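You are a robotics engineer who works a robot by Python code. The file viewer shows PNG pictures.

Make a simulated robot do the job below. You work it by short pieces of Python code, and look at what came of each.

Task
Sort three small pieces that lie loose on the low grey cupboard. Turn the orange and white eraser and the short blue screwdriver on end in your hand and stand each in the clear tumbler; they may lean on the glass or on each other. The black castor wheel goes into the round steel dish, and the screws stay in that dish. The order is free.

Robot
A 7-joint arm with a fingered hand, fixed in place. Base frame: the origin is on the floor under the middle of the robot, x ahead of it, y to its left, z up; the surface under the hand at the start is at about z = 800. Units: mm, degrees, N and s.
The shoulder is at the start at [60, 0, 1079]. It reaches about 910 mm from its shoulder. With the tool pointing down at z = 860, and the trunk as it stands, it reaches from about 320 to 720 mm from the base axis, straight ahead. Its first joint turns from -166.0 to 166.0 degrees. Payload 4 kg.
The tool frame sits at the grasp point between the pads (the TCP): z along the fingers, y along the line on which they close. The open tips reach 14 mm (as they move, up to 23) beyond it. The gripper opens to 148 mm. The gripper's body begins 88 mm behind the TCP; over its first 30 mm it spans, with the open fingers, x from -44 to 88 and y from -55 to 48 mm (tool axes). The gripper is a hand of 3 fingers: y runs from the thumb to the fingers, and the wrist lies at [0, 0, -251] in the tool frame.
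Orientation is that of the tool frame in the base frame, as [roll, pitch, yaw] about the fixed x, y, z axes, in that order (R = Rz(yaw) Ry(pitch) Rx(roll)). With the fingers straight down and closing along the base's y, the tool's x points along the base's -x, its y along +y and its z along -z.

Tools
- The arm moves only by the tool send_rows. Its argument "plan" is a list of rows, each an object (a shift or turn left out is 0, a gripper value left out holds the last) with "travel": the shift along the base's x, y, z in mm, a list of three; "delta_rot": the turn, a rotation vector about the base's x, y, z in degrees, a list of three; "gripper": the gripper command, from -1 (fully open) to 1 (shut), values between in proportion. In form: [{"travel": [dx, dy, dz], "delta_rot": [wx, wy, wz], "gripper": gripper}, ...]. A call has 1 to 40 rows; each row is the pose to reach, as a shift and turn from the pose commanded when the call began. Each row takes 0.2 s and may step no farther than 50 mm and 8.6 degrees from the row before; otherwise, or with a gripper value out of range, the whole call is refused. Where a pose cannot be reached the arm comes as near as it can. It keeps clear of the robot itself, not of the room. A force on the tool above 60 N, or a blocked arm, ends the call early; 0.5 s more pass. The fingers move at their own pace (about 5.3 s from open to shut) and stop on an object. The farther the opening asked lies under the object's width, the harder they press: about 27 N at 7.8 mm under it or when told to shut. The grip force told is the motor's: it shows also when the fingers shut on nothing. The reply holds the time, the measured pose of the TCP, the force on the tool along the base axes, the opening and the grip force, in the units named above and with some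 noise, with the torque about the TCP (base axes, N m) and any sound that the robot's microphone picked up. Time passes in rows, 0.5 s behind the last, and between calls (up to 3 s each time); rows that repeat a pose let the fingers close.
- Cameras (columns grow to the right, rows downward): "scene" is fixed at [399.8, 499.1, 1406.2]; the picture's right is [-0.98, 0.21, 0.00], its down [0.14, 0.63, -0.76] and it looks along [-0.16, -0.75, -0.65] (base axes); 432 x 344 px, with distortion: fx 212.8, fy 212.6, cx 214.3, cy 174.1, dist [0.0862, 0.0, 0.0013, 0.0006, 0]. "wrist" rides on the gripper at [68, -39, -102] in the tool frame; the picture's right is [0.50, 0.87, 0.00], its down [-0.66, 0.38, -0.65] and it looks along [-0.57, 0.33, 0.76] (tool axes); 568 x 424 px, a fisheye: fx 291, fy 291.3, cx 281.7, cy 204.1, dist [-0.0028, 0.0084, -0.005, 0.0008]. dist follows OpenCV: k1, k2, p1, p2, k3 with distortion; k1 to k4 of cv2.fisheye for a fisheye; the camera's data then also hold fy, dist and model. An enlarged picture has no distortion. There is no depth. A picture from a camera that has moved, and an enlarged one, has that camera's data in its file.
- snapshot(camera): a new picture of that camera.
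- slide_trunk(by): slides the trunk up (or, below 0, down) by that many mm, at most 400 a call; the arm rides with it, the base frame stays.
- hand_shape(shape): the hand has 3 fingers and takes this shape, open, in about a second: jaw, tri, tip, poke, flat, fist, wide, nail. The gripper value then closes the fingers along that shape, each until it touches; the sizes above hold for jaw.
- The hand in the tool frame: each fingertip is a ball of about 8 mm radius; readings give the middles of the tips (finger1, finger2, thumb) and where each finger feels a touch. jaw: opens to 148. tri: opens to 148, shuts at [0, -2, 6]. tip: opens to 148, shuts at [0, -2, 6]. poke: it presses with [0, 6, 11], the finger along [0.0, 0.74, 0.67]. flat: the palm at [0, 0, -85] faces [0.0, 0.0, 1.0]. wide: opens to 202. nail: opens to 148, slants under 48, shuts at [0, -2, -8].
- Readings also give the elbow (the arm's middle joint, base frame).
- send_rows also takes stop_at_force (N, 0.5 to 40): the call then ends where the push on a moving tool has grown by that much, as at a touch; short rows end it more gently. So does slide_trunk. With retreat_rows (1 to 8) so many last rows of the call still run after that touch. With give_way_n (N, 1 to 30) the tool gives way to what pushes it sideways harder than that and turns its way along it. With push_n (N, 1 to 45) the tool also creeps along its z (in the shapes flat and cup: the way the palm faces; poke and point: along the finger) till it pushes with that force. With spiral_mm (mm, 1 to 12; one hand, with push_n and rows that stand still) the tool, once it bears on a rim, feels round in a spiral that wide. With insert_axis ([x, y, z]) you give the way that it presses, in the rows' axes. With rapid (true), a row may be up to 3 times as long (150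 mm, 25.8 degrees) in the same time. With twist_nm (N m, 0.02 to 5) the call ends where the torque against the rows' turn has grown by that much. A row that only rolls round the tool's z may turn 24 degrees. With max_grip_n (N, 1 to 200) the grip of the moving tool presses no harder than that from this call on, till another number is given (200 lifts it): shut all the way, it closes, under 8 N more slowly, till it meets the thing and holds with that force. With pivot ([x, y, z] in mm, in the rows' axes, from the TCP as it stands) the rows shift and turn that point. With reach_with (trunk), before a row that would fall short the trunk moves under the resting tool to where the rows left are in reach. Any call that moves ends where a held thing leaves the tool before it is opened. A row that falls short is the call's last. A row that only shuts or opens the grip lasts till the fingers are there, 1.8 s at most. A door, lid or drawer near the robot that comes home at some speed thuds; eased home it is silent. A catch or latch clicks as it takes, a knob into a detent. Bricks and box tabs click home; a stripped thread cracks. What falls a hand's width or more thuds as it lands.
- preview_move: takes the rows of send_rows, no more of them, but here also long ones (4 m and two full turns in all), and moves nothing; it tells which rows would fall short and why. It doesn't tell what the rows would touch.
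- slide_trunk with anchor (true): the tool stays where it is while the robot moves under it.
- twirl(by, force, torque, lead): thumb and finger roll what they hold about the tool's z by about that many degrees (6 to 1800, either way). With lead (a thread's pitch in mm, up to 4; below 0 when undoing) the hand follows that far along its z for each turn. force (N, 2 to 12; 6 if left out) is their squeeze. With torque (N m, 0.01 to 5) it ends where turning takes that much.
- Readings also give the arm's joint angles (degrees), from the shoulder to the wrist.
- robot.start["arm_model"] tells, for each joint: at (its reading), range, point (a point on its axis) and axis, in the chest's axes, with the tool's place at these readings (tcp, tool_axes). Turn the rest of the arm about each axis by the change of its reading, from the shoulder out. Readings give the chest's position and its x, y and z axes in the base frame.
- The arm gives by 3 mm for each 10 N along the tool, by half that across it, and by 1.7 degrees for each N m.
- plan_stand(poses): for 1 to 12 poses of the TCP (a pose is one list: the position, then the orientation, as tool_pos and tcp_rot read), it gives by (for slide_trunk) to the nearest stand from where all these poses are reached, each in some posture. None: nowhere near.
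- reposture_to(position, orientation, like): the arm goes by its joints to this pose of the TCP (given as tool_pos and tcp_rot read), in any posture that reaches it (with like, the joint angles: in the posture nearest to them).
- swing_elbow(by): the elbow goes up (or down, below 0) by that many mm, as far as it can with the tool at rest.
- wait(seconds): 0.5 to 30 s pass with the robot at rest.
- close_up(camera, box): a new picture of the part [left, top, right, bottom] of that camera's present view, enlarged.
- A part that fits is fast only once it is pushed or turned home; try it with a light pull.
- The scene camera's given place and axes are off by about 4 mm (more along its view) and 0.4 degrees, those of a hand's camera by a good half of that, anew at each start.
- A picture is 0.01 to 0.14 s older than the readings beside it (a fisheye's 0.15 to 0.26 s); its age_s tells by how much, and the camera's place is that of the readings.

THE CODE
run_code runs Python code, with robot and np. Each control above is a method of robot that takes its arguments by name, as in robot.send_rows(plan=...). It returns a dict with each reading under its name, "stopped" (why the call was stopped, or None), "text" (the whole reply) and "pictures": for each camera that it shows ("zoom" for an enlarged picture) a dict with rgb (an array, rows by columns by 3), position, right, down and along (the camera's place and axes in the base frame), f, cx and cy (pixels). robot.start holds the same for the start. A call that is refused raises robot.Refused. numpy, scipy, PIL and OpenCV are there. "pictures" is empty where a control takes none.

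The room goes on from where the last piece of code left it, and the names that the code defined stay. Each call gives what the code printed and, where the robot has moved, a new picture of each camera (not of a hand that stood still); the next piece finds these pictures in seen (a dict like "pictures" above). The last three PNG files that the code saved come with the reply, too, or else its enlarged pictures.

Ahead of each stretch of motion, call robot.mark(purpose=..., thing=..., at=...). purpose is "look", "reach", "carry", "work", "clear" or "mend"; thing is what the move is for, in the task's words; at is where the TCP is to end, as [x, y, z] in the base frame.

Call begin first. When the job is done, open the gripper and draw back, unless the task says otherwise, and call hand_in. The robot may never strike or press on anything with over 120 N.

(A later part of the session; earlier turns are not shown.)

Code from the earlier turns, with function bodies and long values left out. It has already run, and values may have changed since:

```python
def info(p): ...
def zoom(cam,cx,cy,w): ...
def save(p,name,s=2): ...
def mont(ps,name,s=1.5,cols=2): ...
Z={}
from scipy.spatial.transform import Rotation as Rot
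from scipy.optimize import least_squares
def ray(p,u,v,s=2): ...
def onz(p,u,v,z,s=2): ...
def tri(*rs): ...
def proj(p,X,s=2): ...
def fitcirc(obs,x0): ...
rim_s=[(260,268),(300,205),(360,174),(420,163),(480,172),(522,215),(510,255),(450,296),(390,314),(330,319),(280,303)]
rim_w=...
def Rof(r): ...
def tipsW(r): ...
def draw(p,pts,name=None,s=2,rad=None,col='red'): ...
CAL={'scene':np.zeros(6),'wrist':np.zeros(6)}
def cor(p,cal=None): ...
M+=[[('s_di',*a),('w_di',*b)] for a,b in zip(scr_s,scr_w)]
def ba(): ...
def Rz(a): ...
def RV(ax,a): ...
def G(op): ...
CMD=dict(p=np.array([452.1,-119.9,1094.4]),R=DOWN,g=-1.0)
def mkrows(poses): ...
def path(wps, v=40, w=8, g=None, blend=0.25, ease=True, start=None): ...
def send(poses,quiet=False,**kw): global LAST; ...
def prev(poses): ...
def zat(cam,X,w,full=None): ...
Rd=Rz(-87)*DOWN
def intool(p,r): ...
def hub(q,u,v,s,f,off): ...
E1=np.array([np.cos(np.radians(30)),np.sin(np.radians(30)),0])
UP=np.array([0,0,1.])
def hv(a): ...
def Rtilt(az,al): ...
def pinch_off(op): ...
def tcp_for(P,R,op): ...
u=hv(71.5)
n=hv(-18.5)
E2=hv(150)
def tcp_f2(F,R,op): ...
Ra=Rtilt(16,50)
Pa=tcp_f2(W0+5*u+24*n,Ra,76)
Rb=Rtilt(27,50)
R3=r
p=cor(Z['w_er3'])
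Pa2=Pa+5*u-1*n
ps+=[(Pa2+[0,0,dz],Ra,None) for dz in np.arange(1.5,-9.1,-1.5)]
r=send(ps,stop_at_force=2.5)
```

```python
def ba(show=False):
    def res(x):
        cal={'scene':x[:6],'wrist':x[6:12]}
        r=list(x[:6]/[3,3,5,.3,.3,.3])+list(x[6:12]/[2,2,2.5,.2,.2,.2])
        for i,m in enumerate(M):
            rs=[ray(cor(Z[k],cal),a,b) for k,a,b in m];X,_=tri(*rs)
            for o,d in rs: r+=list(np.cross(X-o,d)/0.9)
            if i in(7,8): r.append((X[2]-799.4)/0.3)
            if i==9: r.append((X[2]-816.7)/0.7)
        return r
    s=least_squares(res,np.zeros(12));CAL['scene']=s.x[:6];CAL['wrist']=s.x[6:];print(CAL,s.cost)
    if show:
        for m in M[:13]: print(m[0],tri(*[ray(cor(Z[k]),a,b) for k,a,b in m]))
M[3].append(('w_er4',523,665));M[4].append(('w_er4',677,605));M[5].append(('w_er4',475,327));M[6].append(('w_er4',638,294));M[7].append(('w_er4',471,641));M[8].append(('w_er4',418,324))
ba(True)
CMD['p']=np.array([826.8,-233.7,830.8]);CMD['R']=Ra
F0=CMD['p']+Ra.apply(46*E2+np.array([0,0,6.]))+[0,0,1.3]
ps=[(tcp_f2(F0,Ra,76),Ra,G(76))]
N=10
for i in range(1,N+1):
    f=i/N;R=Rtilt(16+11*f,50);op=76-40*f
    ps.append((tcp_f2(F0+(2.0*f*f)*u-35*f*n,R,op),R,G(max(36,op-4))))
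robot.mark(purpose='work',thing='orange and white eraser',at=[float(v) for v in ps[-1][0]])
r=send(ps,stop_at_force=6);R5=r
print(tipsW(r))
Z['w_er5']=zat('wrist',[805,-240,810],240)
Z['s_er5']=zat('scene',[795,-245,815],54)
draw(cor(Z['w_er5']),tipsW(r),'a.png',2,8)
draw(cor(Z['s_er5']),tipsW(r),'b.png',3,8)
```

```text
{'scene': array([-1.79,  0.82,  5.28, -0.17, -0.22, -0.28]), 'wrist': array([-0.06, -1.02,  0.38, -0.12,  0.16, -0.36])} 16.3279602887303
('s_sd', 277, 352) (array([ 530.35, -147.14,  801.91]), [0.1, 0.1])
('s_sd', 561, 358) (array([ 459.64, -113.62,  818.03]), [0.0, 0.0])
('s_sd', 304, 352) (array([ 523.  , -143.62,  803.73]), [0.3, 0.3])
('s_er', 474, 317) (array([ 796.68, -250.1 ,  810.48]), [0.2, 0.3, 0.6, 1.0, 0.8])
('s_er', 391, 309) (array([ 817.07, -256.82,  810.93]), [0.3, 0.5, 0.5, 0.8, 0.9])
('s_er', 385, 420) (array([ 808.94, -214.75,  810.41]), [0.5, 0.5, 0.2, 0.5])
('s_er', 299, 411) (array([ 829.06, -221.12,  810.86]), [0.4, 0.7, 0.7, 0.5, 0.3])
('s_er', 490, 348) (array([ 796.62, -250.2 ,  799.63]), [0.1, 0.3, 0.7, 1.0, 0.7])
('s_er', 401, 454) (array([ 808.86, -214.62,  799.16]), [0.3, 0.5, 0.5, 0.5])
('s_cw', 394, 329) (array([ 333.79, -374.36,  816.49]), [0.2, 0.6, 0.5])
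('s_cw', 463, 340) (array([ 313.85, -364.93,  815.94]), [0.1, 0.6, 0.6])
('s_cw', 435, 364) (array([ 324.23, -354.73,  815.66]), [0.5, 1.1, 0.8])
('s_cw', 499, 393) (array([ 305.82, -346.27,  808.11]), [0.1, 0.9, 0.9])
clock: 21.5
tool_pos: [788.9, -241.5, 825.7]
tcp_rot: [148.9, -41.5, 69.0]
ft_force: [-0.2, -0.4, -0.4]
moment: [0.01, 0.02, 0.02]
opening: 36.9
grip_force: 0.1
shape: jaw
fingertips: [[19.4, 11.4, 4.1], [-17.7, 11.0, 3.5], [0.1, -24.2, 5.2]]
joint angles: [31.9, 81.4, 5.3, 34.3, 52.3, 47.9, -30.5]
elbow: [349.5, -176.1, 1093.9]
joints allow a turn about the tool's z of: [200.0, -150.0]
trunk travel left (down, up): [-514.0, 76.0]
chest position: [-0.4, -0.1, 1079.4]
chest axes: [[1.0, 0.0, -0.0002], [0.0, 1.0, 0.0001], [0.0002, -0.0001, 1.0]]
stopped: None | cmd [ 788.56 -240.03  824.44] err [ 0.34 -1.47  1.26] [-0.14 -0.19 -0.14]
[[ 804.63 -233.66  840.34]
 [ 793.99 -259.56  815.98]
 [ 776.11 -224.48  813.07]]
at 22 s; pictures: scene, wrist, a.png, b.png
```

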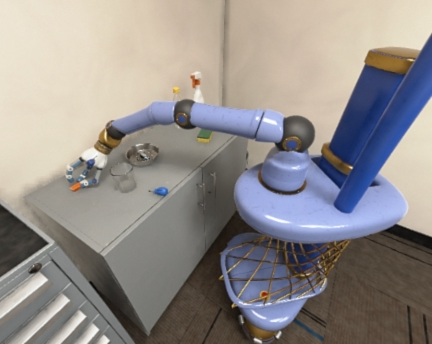

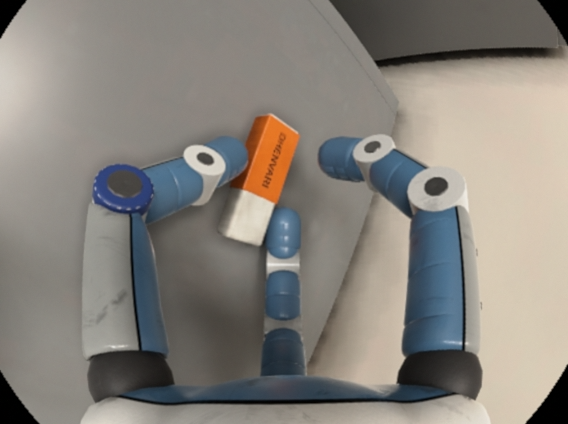

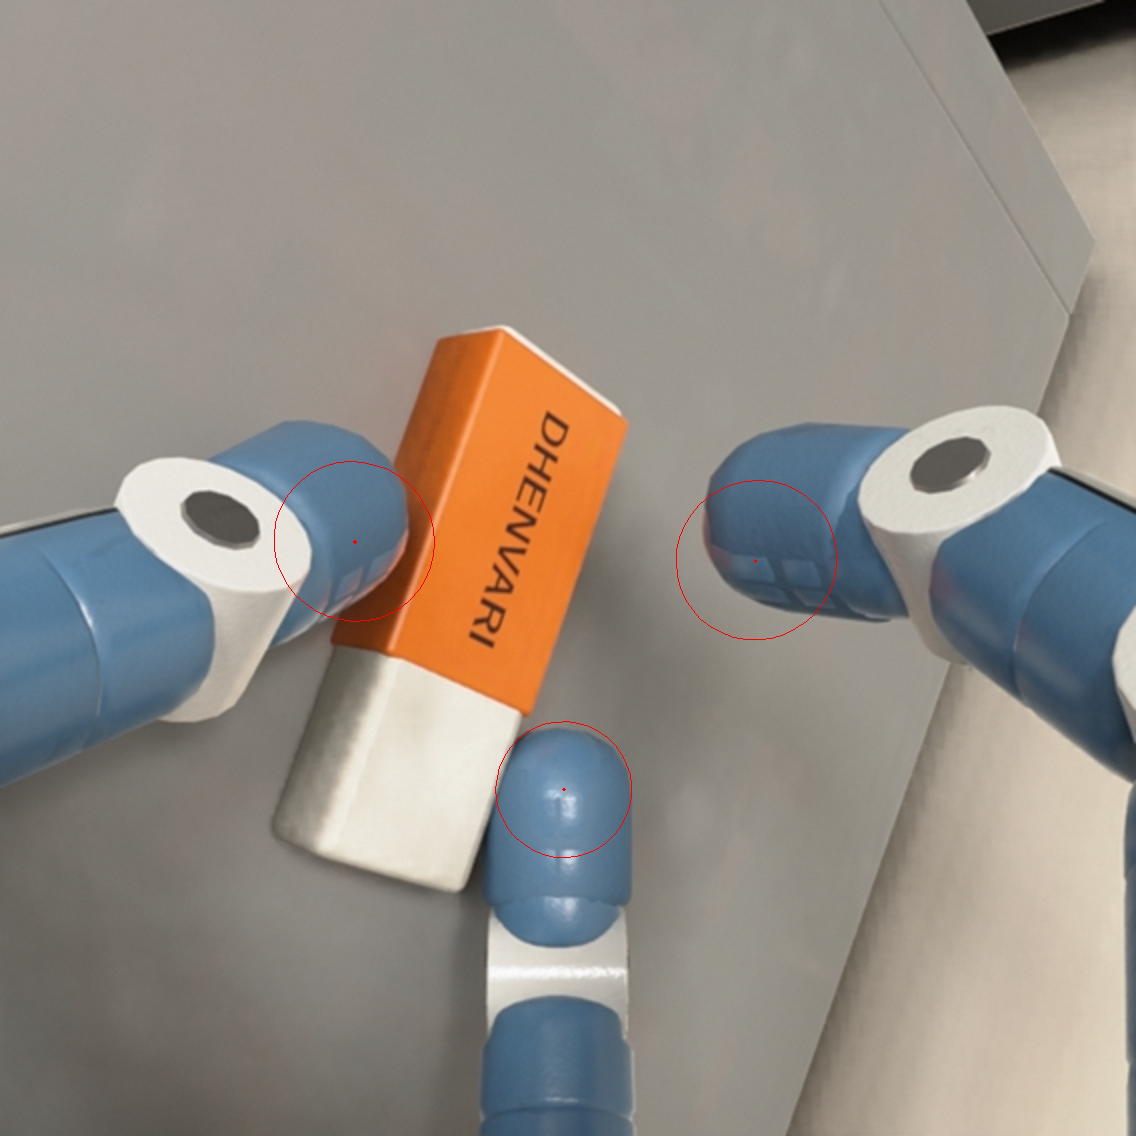

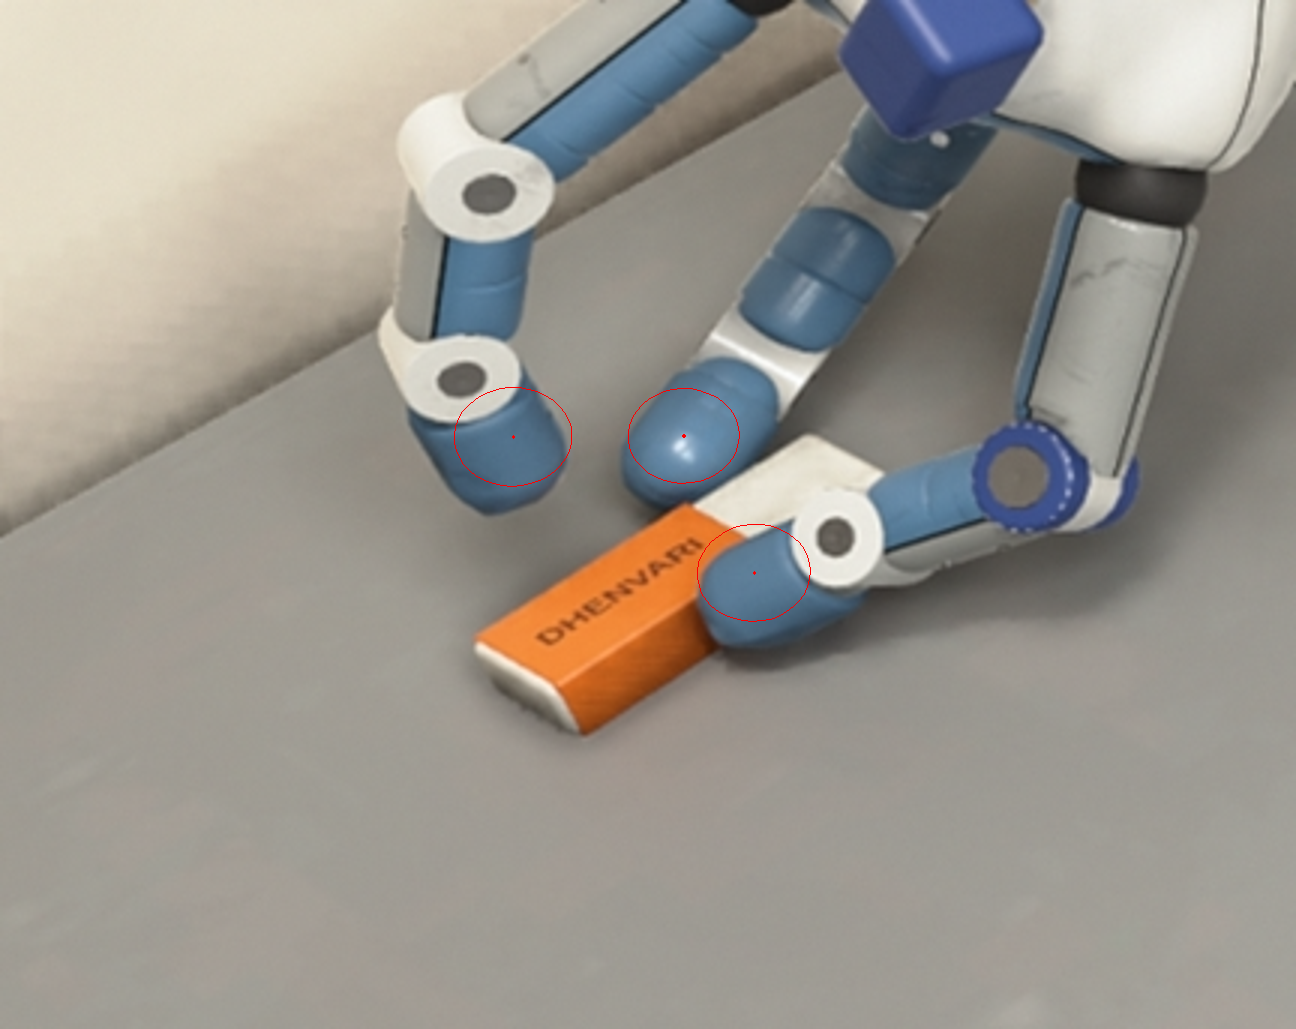

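```python
p=cor(Z['w_er5']);s_=cor(Z['s_er5'])
A=[onz(p,*a,810.7) for a in((388,656),(529,716),(501,329),(627,421))]
B=[onz(s_,*a,810.7,3) for a in((690,503),(561,685),(476,638))]
print(A,B)
e=(A[2]+A[3]-A[0]-A[1]);e/=np.linalg.norm(e);print(np.degrees(np.arctan2(e[1],e[0])))
m=np.cross(e,UP)
W1=(A[0]+A[1])/2-21.3*e;print(W1)
for t in tipsW(R5): print((t-W1)@e,(t-W1)@m,t[2])
for az in (30,33,36,39,42):
    R=Rtilt(az,50);P=tcp_for(W1+6*e,R,22);print(az,P,np.linalg.norm(P+R.apply([0,0,-251])-np.array([60,0,1079.5])))
```

```text
[array([ 778.15, -237.73,  810.7 ]), array([ 795.22, -251.45,  810.7 ]), array([ 802.33, -207.84,  810.7 ]), array([ 819.35, -221.71,  810.7 ])] [array([ 792.26, -247.92,  810.7 ]), array([ 801.73, -205.4 ,  810.7 ]), array([ 818.24, -220.04,  810.7 ])]
50.99779823008014
[ 773.28 -261.15  810.7 ]
41.087550576233255 7.065492177482017 840.3356845407076
14.266386492433965 15.09534544516473 815.9825201941713
30.27674102327994 -20.876206283079085 813.0694438033258
30 [ 778.37 -255.73  821.83] 661.5348622394056
33 [ 778.33 -255.66  821.83] 670.4330204615381
36 [ 778.28 -255.6   821.83] 679.5699427561287
39 [ 778.23 -255.53  821.83] 688.9115918955292
42 [ 778.18 -255.47  821.83] 698.424668998436
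at 22 s; pictures: none, as the robot has not moved
```

```python
r=robot.snapshot(camera='wrist');print(r.keys());print(r['text'])
Z['s_t']=zat('scene',[790,-243,815],40);save(Z['s_t'],'a.png',3)
Z['w_t']=zoom('wrist',275,200,150);Z['w_t']['cam']='wrist';save(Z['w_t'],'b.png',2)
```

```text
dict_keys(['stopped', 'text', 'taken', 'pictures'])
taken
at 22 s; pictures: a.png, b.png
```

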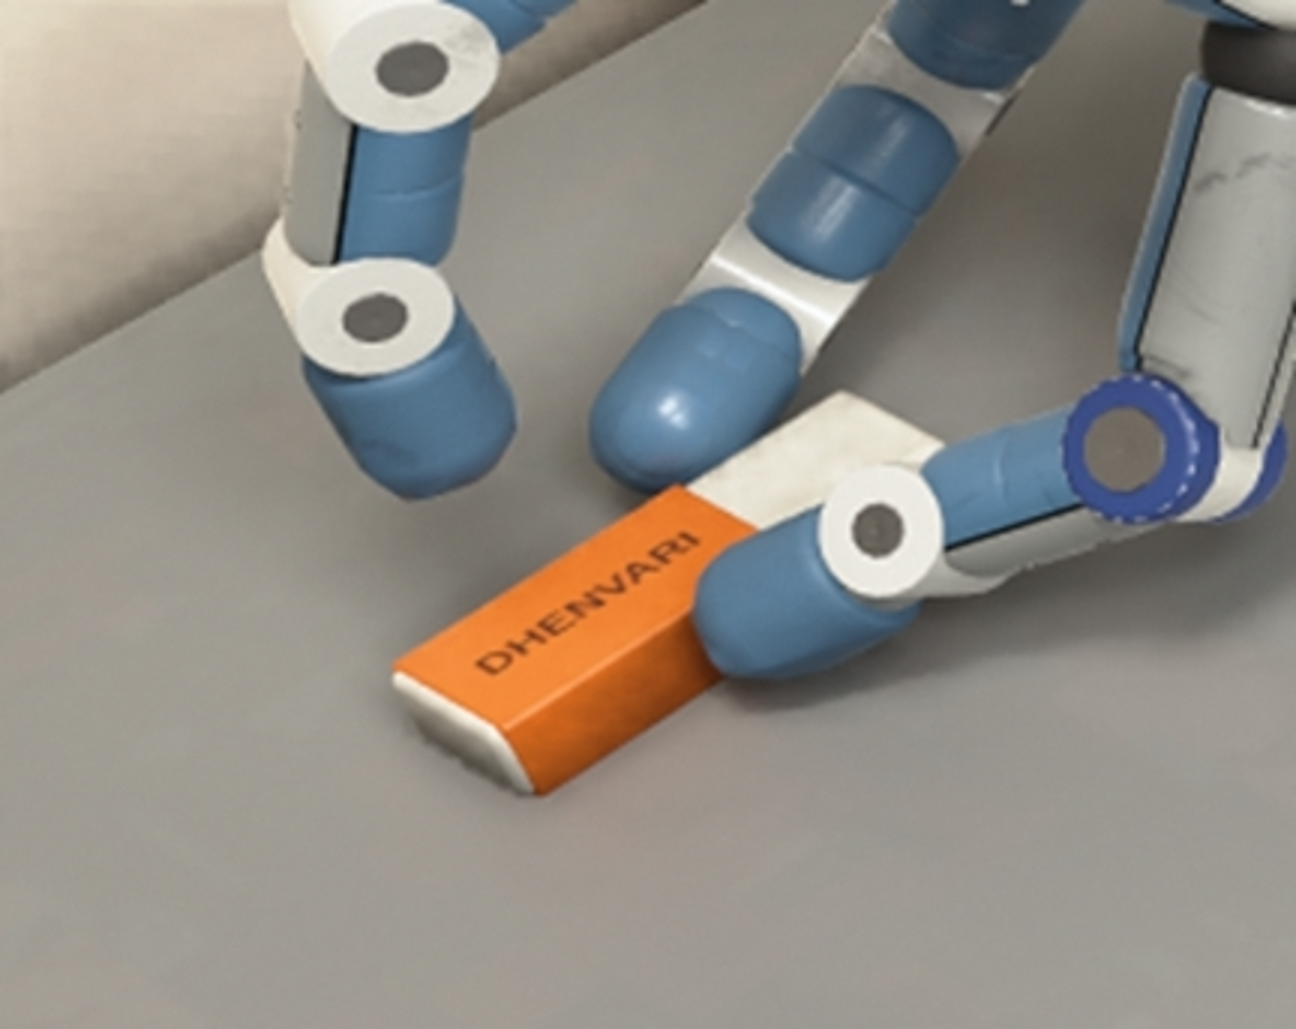

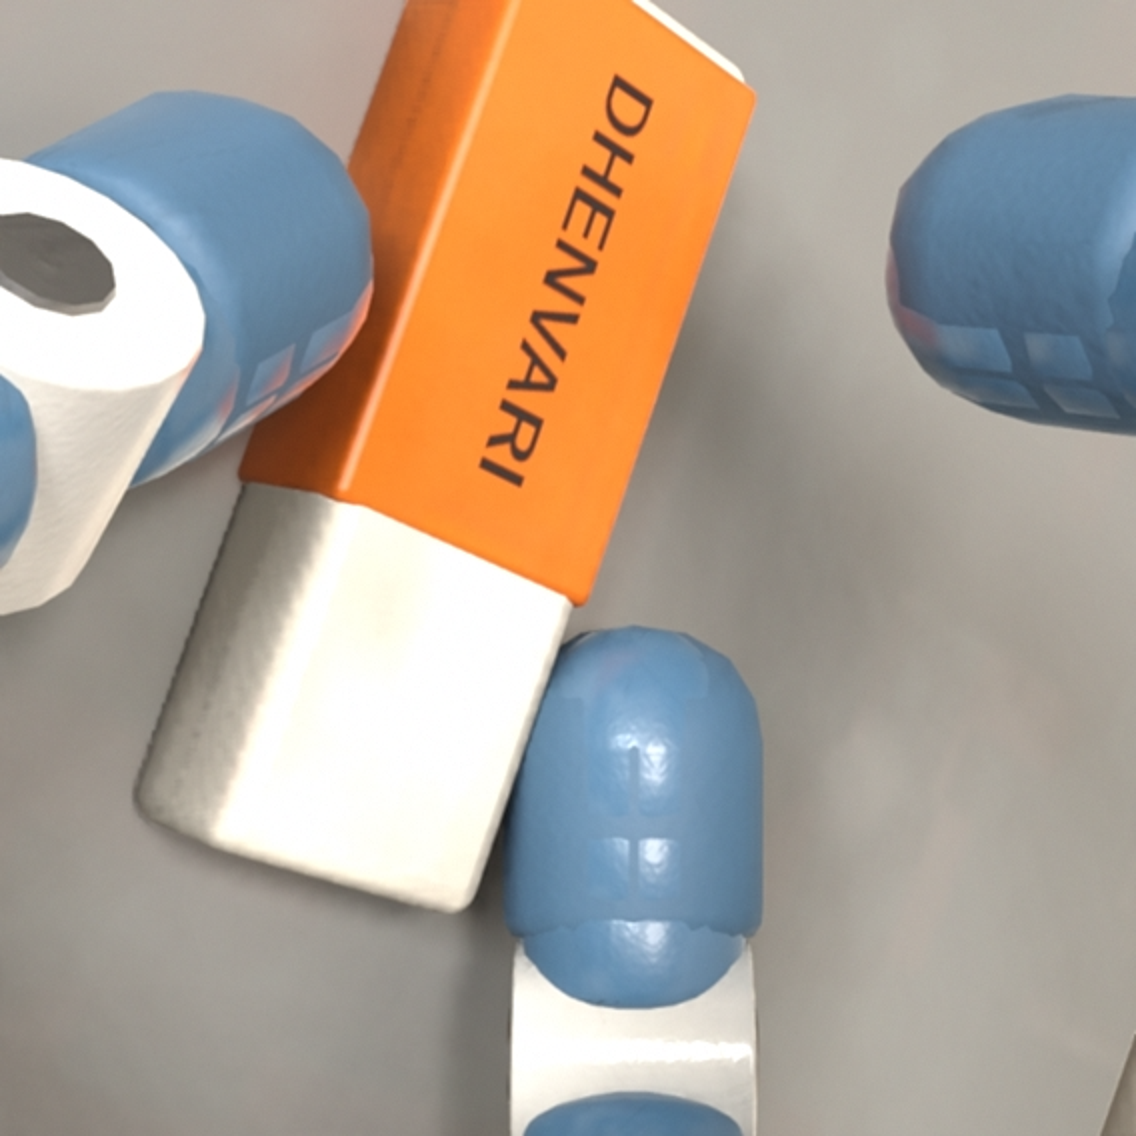

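```python
F1=CMD['p']+CMD['R'].apply(26*E2+np.array([0,0,6.]));print(F1)
Fm=F1-7*e+0.8*m+[0,0,-0.6]
Fe=np.array([778.3,-261.0,F1[2]-0.8])
ps=[(tcp_f2((F1+Fm)/2+0.6*m,Rb,36),Rb,G(36)),(tcp_f2(Fm,Rb,36),Rb,G(36))]
for f in (0.25,0.5,0.75,1):
    R=Rtilt(27+4*f,50);op=36-4*f
    ps.append((tcp_f2(Fm+(Fe-Fm)*f,R,op),R,G(32 if f>0.3 else 36)))
print(np.linalg.norm(ps[-1][0]+R.apply([0,0,-251])-np.array([60,0,1079.5])))
robot.mark(purpose='reach',thing='orange and white eraser',at=[float(v) for v in ps[-1][0]])
r=send(ps,stop_at_force=6);R6=r
print(tipsW(r))
Z['w_er6']=zoom('wrist',275,190,200);Z['w_er6']['cam']='wrist'
Z['s_er6']=zat('scene',[785,-243,815],48)
save(Z['w_er6'],'a.png',2);save(Z['s_er6'],'b.png',3)
```

```text
[ 795.43 -261.8   810.62]
650.0871205479048
clock: 23.4
tool_pos: [770.7, -240.8, 822.8]
tcp_rot: [149.0, -41.8, 73.1]
ft_force: [0.2, -0.5, 0.0]
moment: [-0.04, 0.03, 0.01]
opening: 32.1
grip_force: 0.1
shape: jaw
fingertips: [[22.0, 12.2, 5.6], [-20.7, 12.5, 6.1], [-0.1, -23.8, 5.5]]
joint angles: [34.0, 80.6, 6.7, 36.7, 52.0, 51.1, -35.2]
elbow: [341.4, -185.1, 1096.8]
joints allow a turn about the tool's z of: [210.0, -150.0]
trunk travel left (down, up): [-514.0, 76.0]
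chest position: [-0.5, -0.1, 1079.4]
chest axes: [[1.0, 0.0, -0.0001], [0.0, 1.0, 0.0001], [0.0001, -0.0001, 1.0]]
stopped: None | cmd [ 770.27 -241.58  822.87] err [ 0.43  0.78 -0.07] [ 0.18 -0.22  0.03]
[[ 787.95 -229.93  838.57]
 [ 779.24 -260.36  809.9 ]
 [ 757.16 -224.94  810.08]]
at 23 s; pictures: scene, wrist, a.png, b.png
```

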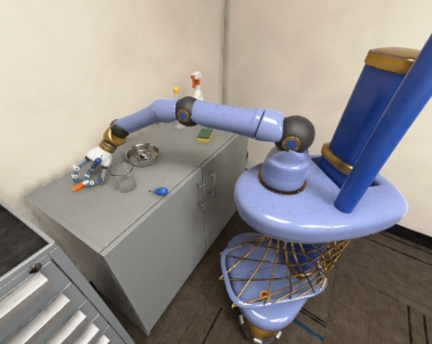

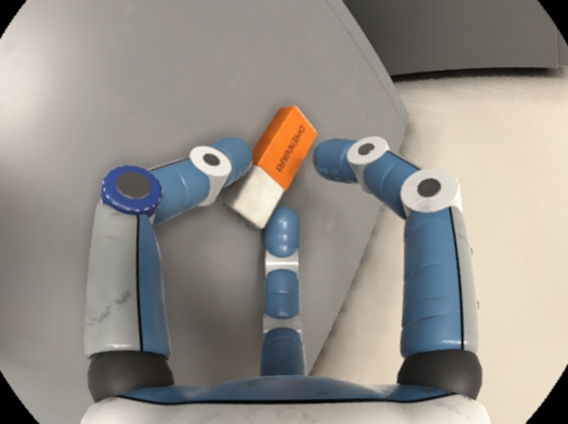

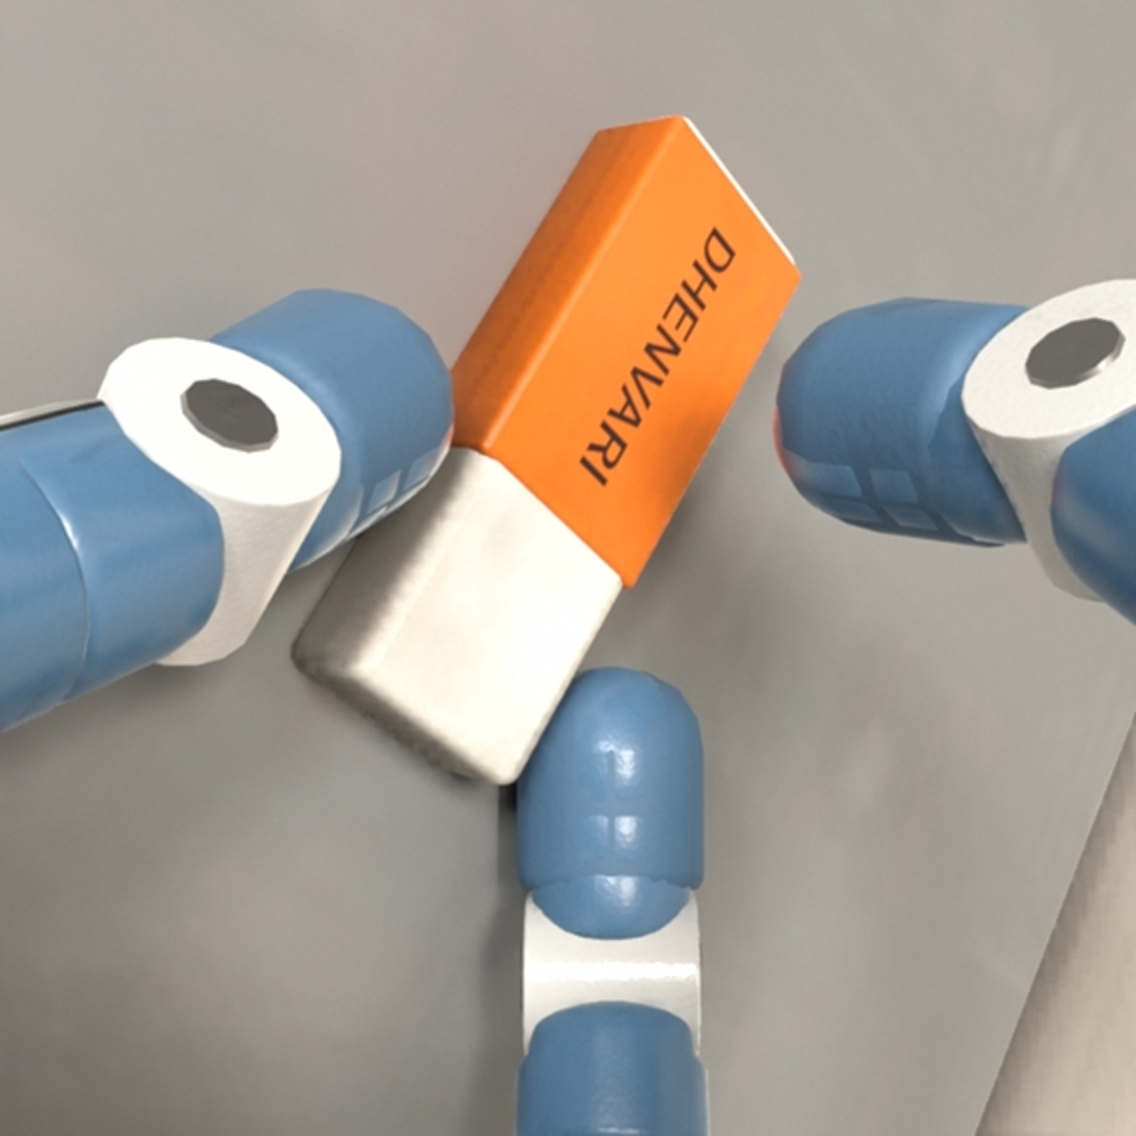

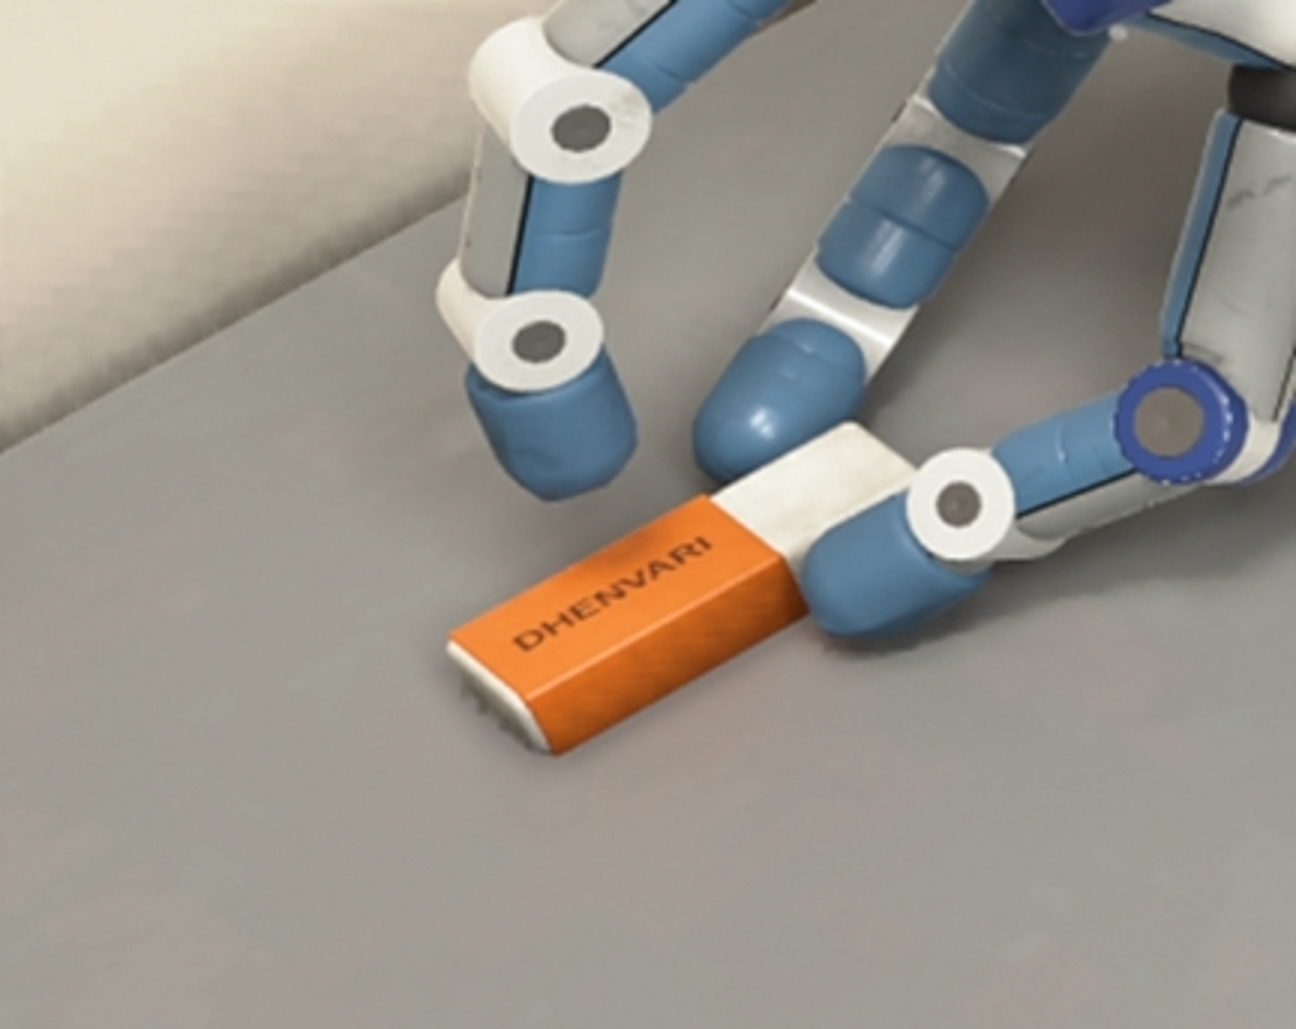

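```python
p=cor(Z['w_er6']);s_=cor(Z['s_er6'])
A=[onz(p,*a,810.7) for a in((483,451),(633,588),(680,117),(801,274))]
B=[onz(s_,*a,810.7,3) for a in((785,555),(704,493),(526,699),(448,636))]
print(A,B)
e=(A[2]+A[3]-A[0]-A[1]);e/=np.linalg.norm(e);print(np.degrees(np.arctan2(e[1],e[0])))
m=np.cross(e,UP)
W1=(A[0]+A[1])/2-21.3*e;print(W1)
for t in tipsW(R6): print((t-W1)@e,(t-W1)@m,t[2])
```

```text
[array([ 768.43, -228.18,  810.7 ]), array([ 783.37, -244.86,  810.7 ]), array([ 797.26, -202.76,  810.7 ]), array([ 811.94, -219.31,  810.7 ])] [array([ 768.96, -228.3 ,  810.7 ]), array([ 783.82, -245.16,  810.7 ]), array([ 798.06, -203.75,  810.7 ]), array([ 812.49, -220.01,  810.7 ])]
41.601606065991376
[ 759.97 -250.66  810.7 ]
34.6803540182019 3.0759338827225764 838.5694994932976
7.963458094511151 20.050646598210314 809.9042487455833
14.972161102307933 -21.09855608968131 810.0808848101642
at 23 s; pictures: none, as the robot has not moved
```

```python
Rg=Rtilt(34.5,50)
Pc=W1+7*e-2.0*m;Pc[2]=809.2
Pg=tcp_for(Pc,Rg,25)-np.array([0.4,0.5,0])
print(Pg,np.linalg.norm(Pg+Rg.apply([0,0,-251])-np.array([60,0,1079.5])))
robot.mark(purpose='reach',thing='orange and white eraser',at=[float(v) for v in Pg])
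ps=[((CMD['p']+Pg)/2+[0,0,0.7],Rtilt(33,50),G(32)),(Pg+[0,0,0.7],Rg,G(32)),(Pg,Rg,G(27)),(Pg,Rg,1.0)]
r=send(ps,max_grip_n=2);R7=r
print(tipsW(r))
def look2(X,ws=48,ww=200,wc=(275,190),tag='t'):
    Z['w_'+tag]=zoom('wrist',*wc,ww);Z['w_'+tag]['cam']='wrist'
    Z['s_'+tag]=zat('scene',X,ws)
    save(Z['w_'+tag],'a.png',2);save(Z['s_'+tag],'b.png',3)
look2([785,-243,815],tag='er7')
```

```text
[ 765.12 -243.89  820.91] 657.8419698464319
clock: 25.2
tool_pos: [764.3, -242.9, 821.3]
tcp_rot: [149.0, -41.8, 76.5]
ft_force: [-1.2, 0.8, 0.8]
moment: [0.11, 0.02, 0.03]
opening: 28.0
grip_force: 2.3
shape: jaw
fingertips: [[17.0, 10.0, 5.6], [-17.8, 10.2, 4.6], [-0.1, -21.2, 4.8]]
touch: [-, [-14.7, 3.7, 5.0], [-3.9, -19.8, 11.1]]
joint angles: [34.3, 84.4, 5.8, 28.9, 50.2, 57.2, -34.1]
elbow: [341.1, -187.3, 1076.3]
joints allow a turn about the tool's z of: [210.0, -140.0]
trunk travel left (down, up): [-514.0, 76.0]
chest position: [-0.7, 0.0, 1079.4]
chest axes: [[1.0, 0.0, 0.0001], [0.0, 1.0, 0.0], [-0.0001, 0.0, 1.0]]
stopped: None | cmd [ 765.12 -243.89  820.91] err [-0.82  0.99  0.39] [ 0.2  -0.21 -0.07]
[[ 778.34 -233.48  832.89]
 [ 771.8  -259.25  810.41]
 [ 751.36 -229.56  810.03]]
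at 25 s; pictures: scene, wrist, a.png, b.png
```

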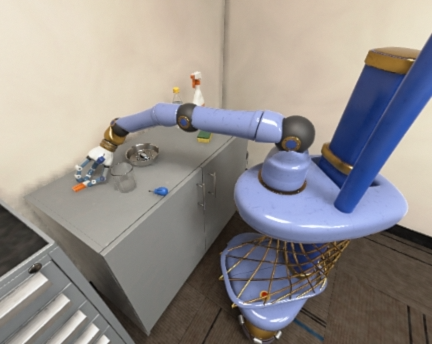

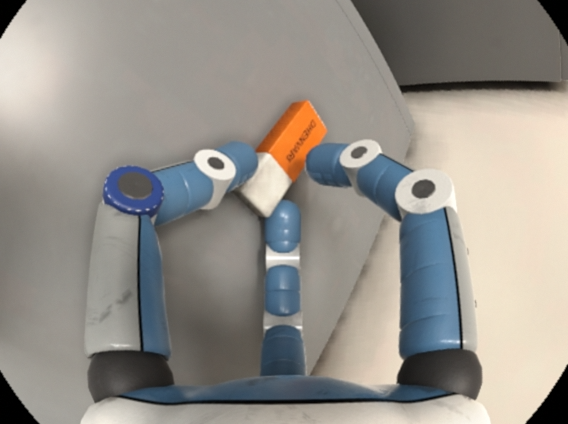

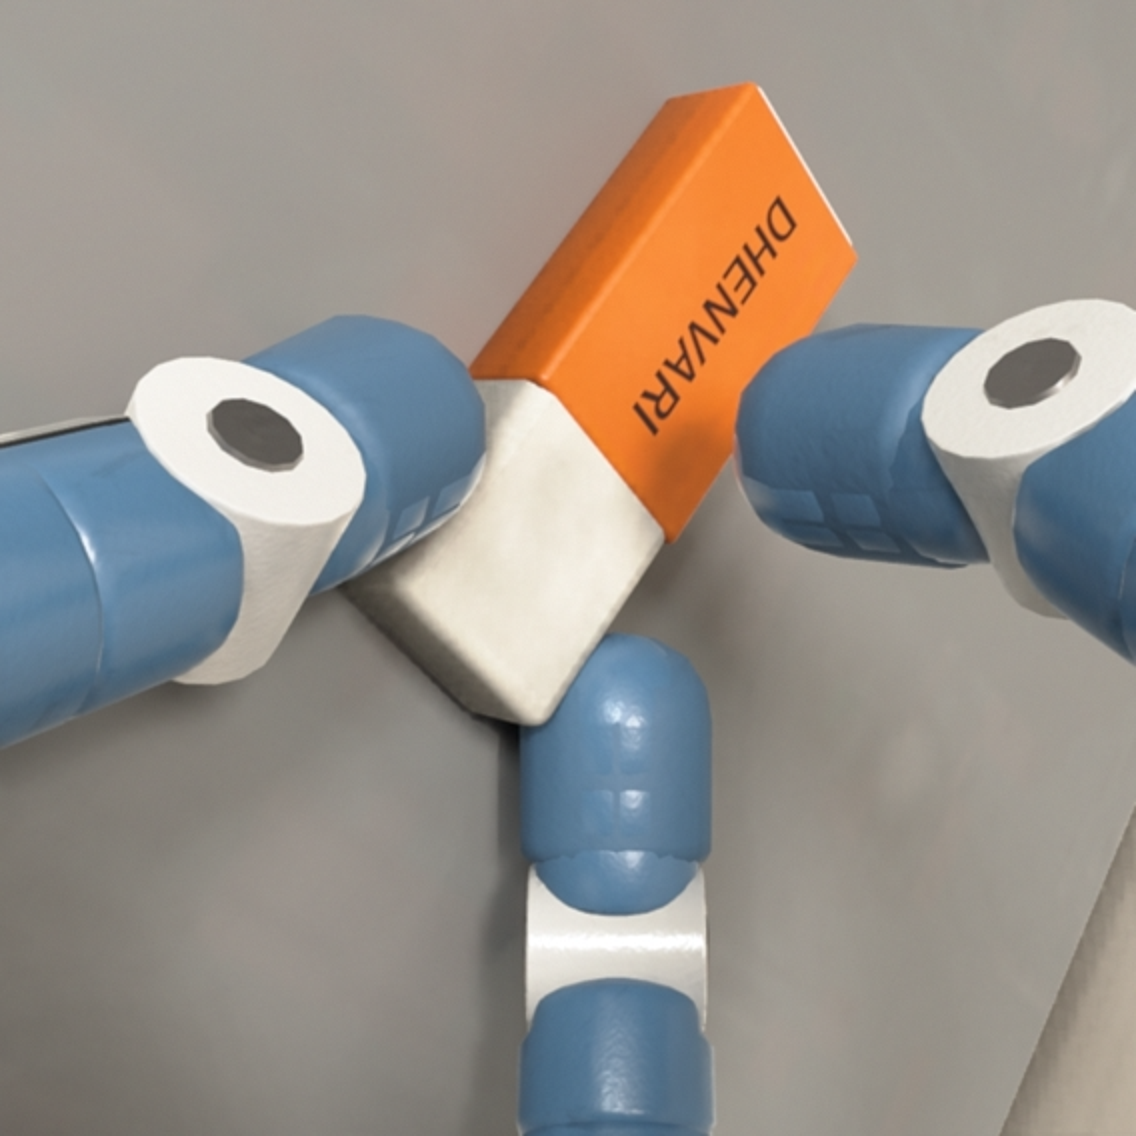

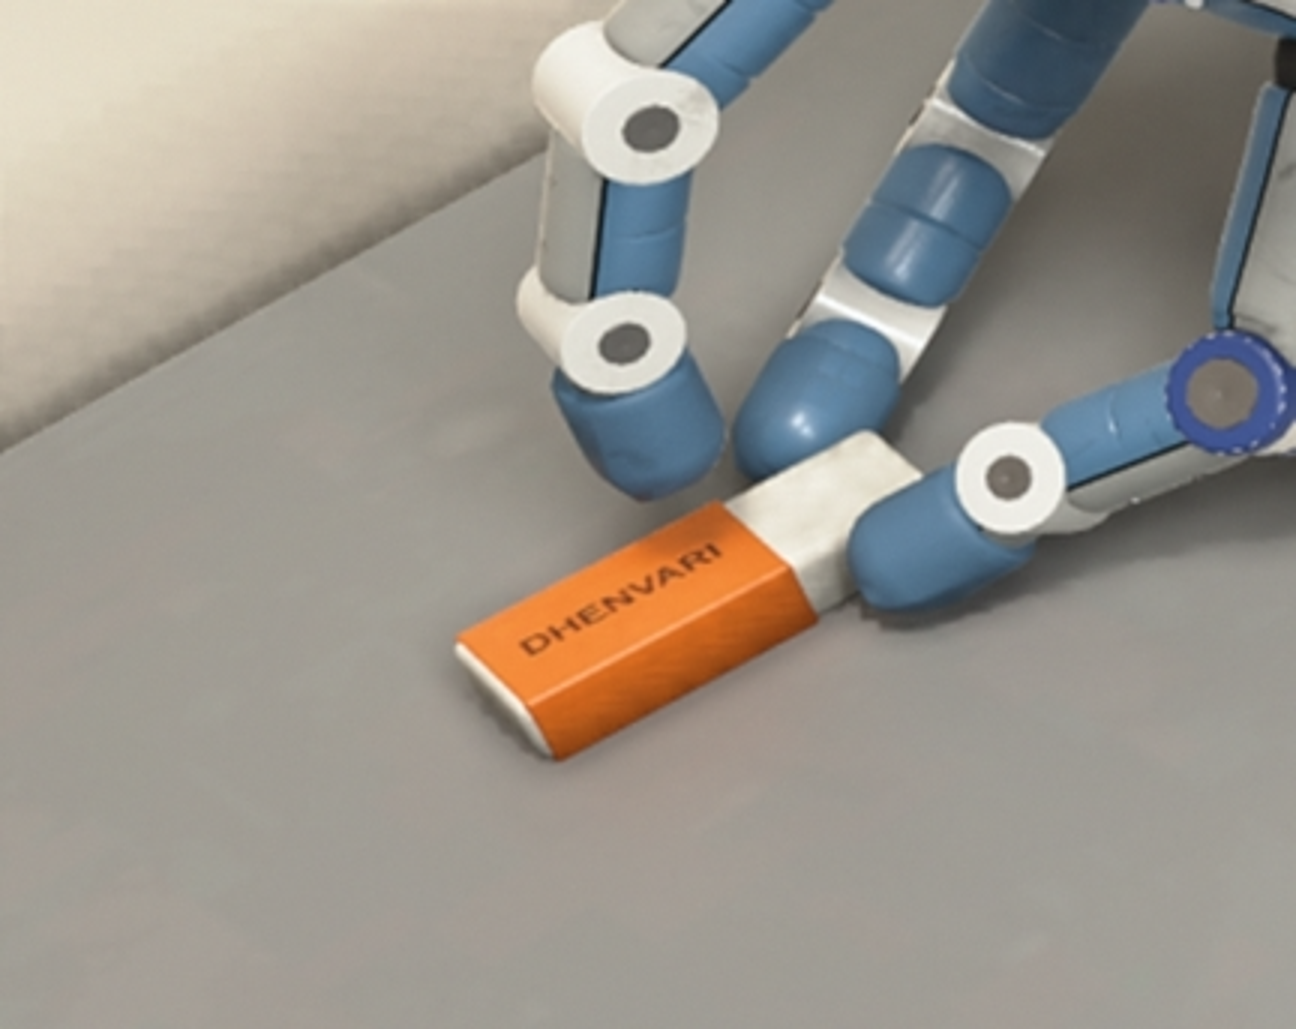

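```python
robot.mark(purpose='work',thing='orange and white eraser',at=[float(v) for v in Pg+[0,0,24]])
ps=[(Pg+[0,0,dz]+hv(34.5)*dz*dz/250,Rg,1.0) for dz in (1.5,3,6,11,17,24)]
r=send(ps);R8=r
print(tipsW(r))
look2([785,-243,825],tag='er8')
```

```text
clock: 26.9
tool_pos: [766.8, -241.9, 844.3]
tcp_rot: [149.0, -41.7, 76.5]
ft_force: [0.3, -0.8, -0.1]
moment: [0.04, 0.0, 0.0]
opening: 24.9
grip_force: 1.5
shape: jaw
fingertips: [[14.5, 8.2, 4.9], [-15.9, 10.3, 5.6], [-0.1, -21.0, 6.4]]
touch: [-, [-14.4, 4.2, 4.8], [-3.2, -14.7, 5.9]]
joint angles: [34.3, 80.9, 5.8, 31.9, 50.0, 57.2, -33.4]
elbow: [340.6, -186.7, 1094.4]
joints allow a turn about the tool's z of: [200.0, -140.0]
trunk travel left (down, up): [-514.0, 76.0]
chest position: [-0.4, -0.1, 1079.4]
chest axes: [[1.0, 0.0, -0.0001], [0.0, 1.0, 0.0001], [0.0001, -0.0001, 1.0]]
stopped: None | cmd [ 767.02 -242.58  844.91] err [-0.22  0.68 -0.61] [ 0.1  -0.19 -0.07]
[[ 778.61 -233.62  853.96]
 [ 775.34 -256.5   834.1 ]
 [ 755.02 -228.    832.06]]
at 27 s; pictures: scene, wrist, a.png, b.png
```

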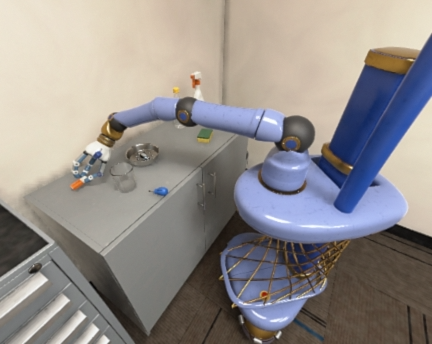

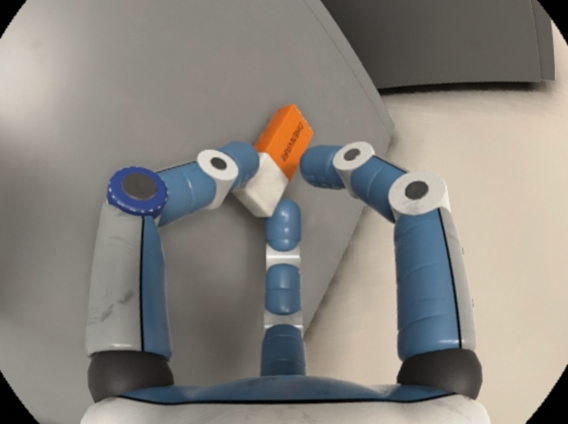

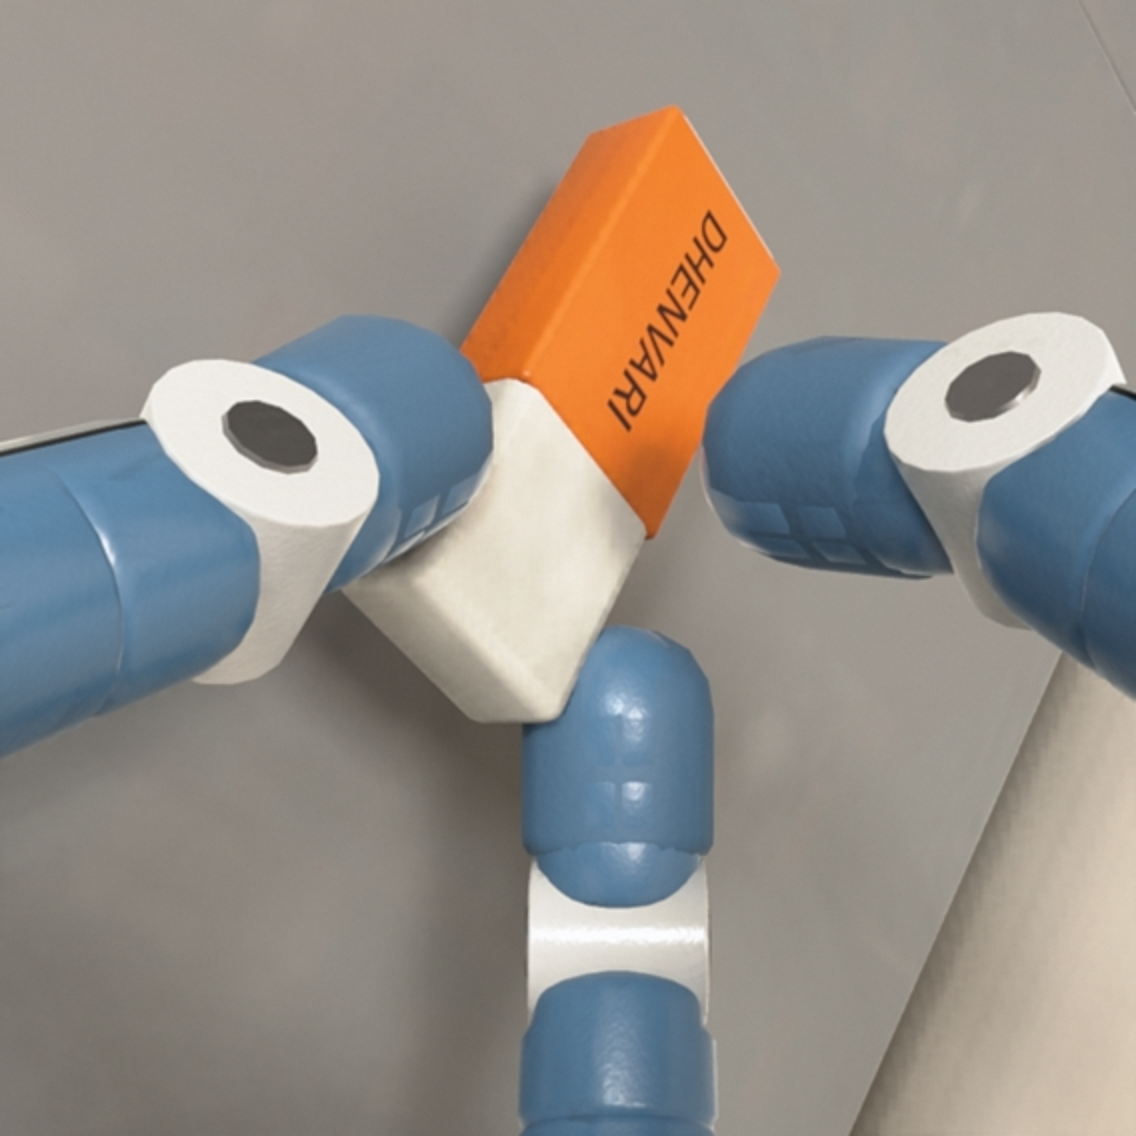

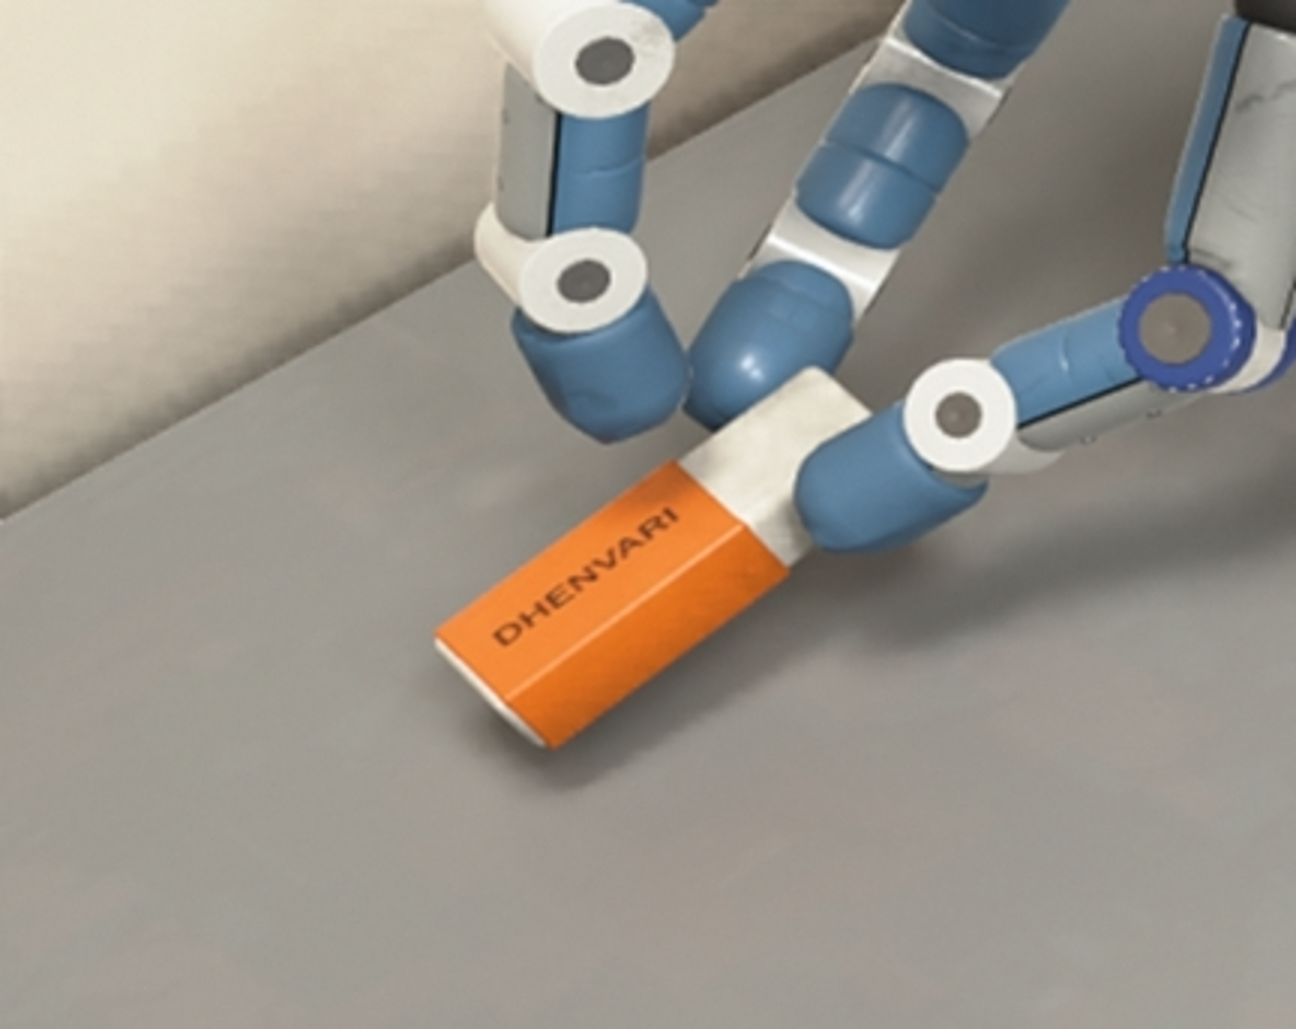

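```python
# eraser frame: x from white end to orange end, y left, z printed face
EC=dict(wl=(21.3,10.9,5.6),wr=(21.3,-10.9,5.6),ol=(58.9,10.9,5.6),orr=(58.9,-10.9,5.6),wlb=(21.3,10.9,-5.6),olb=(58.9,10.9,-5.6),wrb=(21.3,-10.9,-5.6),orb=(58.9,-10.9,-5.6))
def fit_er(obs,r,x0=None):
    Rt=Rof(r);Pt=np.array(r['tool_pos'])
    R0=Rt*Rtilt(34.5,50).inv()*Rz(34.5) if x0 is None else x0[1]
    P0=Pt if x0 is None else np.array(x0[0],float)
    def res(x):
        R=Rot.from_rotvec(x[3:6])*R0;out=list(x[6:]/2.0)
        for k,s,d in obs:
            for nm,(a,b) in d.items():
                o,dd=ray(cor(Z[k]),a,b,s);X=x[:3]+R.apply(EC[nm])+(x[6:] if k[0]=='s' else 0)
                out+=list(np.cross(X-o,dd)/0.3)
        return out
    s=least_squares(res,np.r_[P0,np.zeros(6)]);R=Rot.from_rotvec(s.x[3:6])*R0;P=s.x[:3]
    ax=R.apply([1,0,0]);at=Rt.inv().apply(ax)
    C=P+R.apply([(x,y,z) for x in(0,60.3) for y in(-10.9,10.9) for z in(-5.6,5.6)])
    print('cost',round(s.cost,1),'white end',P,'axis',ax,'tilt from vertical',np.degrees(np.arccos(-ax[2])).round(1),'lowest',C[:,2].min().round(1),'sceneoff',s.x[6:])
    print('in tool: P',Rt.inv().apply(P-Pt),'axis',at,'beta',np.degrees(np.arctan2(at@E1,at[2])).round(1),'side',np.degrees(np.arcsin(at@np.cross(UP,E1))).round(1))
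    if 'touch' in r:
        for t in r['touch']:
            if isinstance(t,(list,np.ndarray)): print(' touch in eraser',R.inv().apply(Rt.apply(t)+Pt-P))
    return P,R
print(R8['touch'])
EP=fit_er([('w_er8',2,dict(wl=(525,381),wr=(653,538),ol=(676,106),orr=(781,270),olb=(590,135))),('s_er8',3,dict(wl=(745,522),wr=(673,460),ol=(505,701),orr=(435,632),wlb=(790,572),olb=(552,749)))],R8)
```

```text
[None, [-14.4, 4.2, 4.8], [-3.2, -14.7, 5.9]]
cost 2.3 white end [ 759.27 -245.85  831.49] axis [ 0.76  0.62 -0.2 ] tilt from vertical 78.6 lowest 814.0 sceneoff [-0.62  0.92 -0.3 ]
in tool: P [-12.7   -8.49   1.72] axis [0.45 0.17 0.88] beta 28.3 side -4.4
 touch in eraser [  4.1  -12.23   2.65]
 touch in eraser [6.88 9.59 2.67]
at 27 s; pictures: none, as the robot has not moved
```

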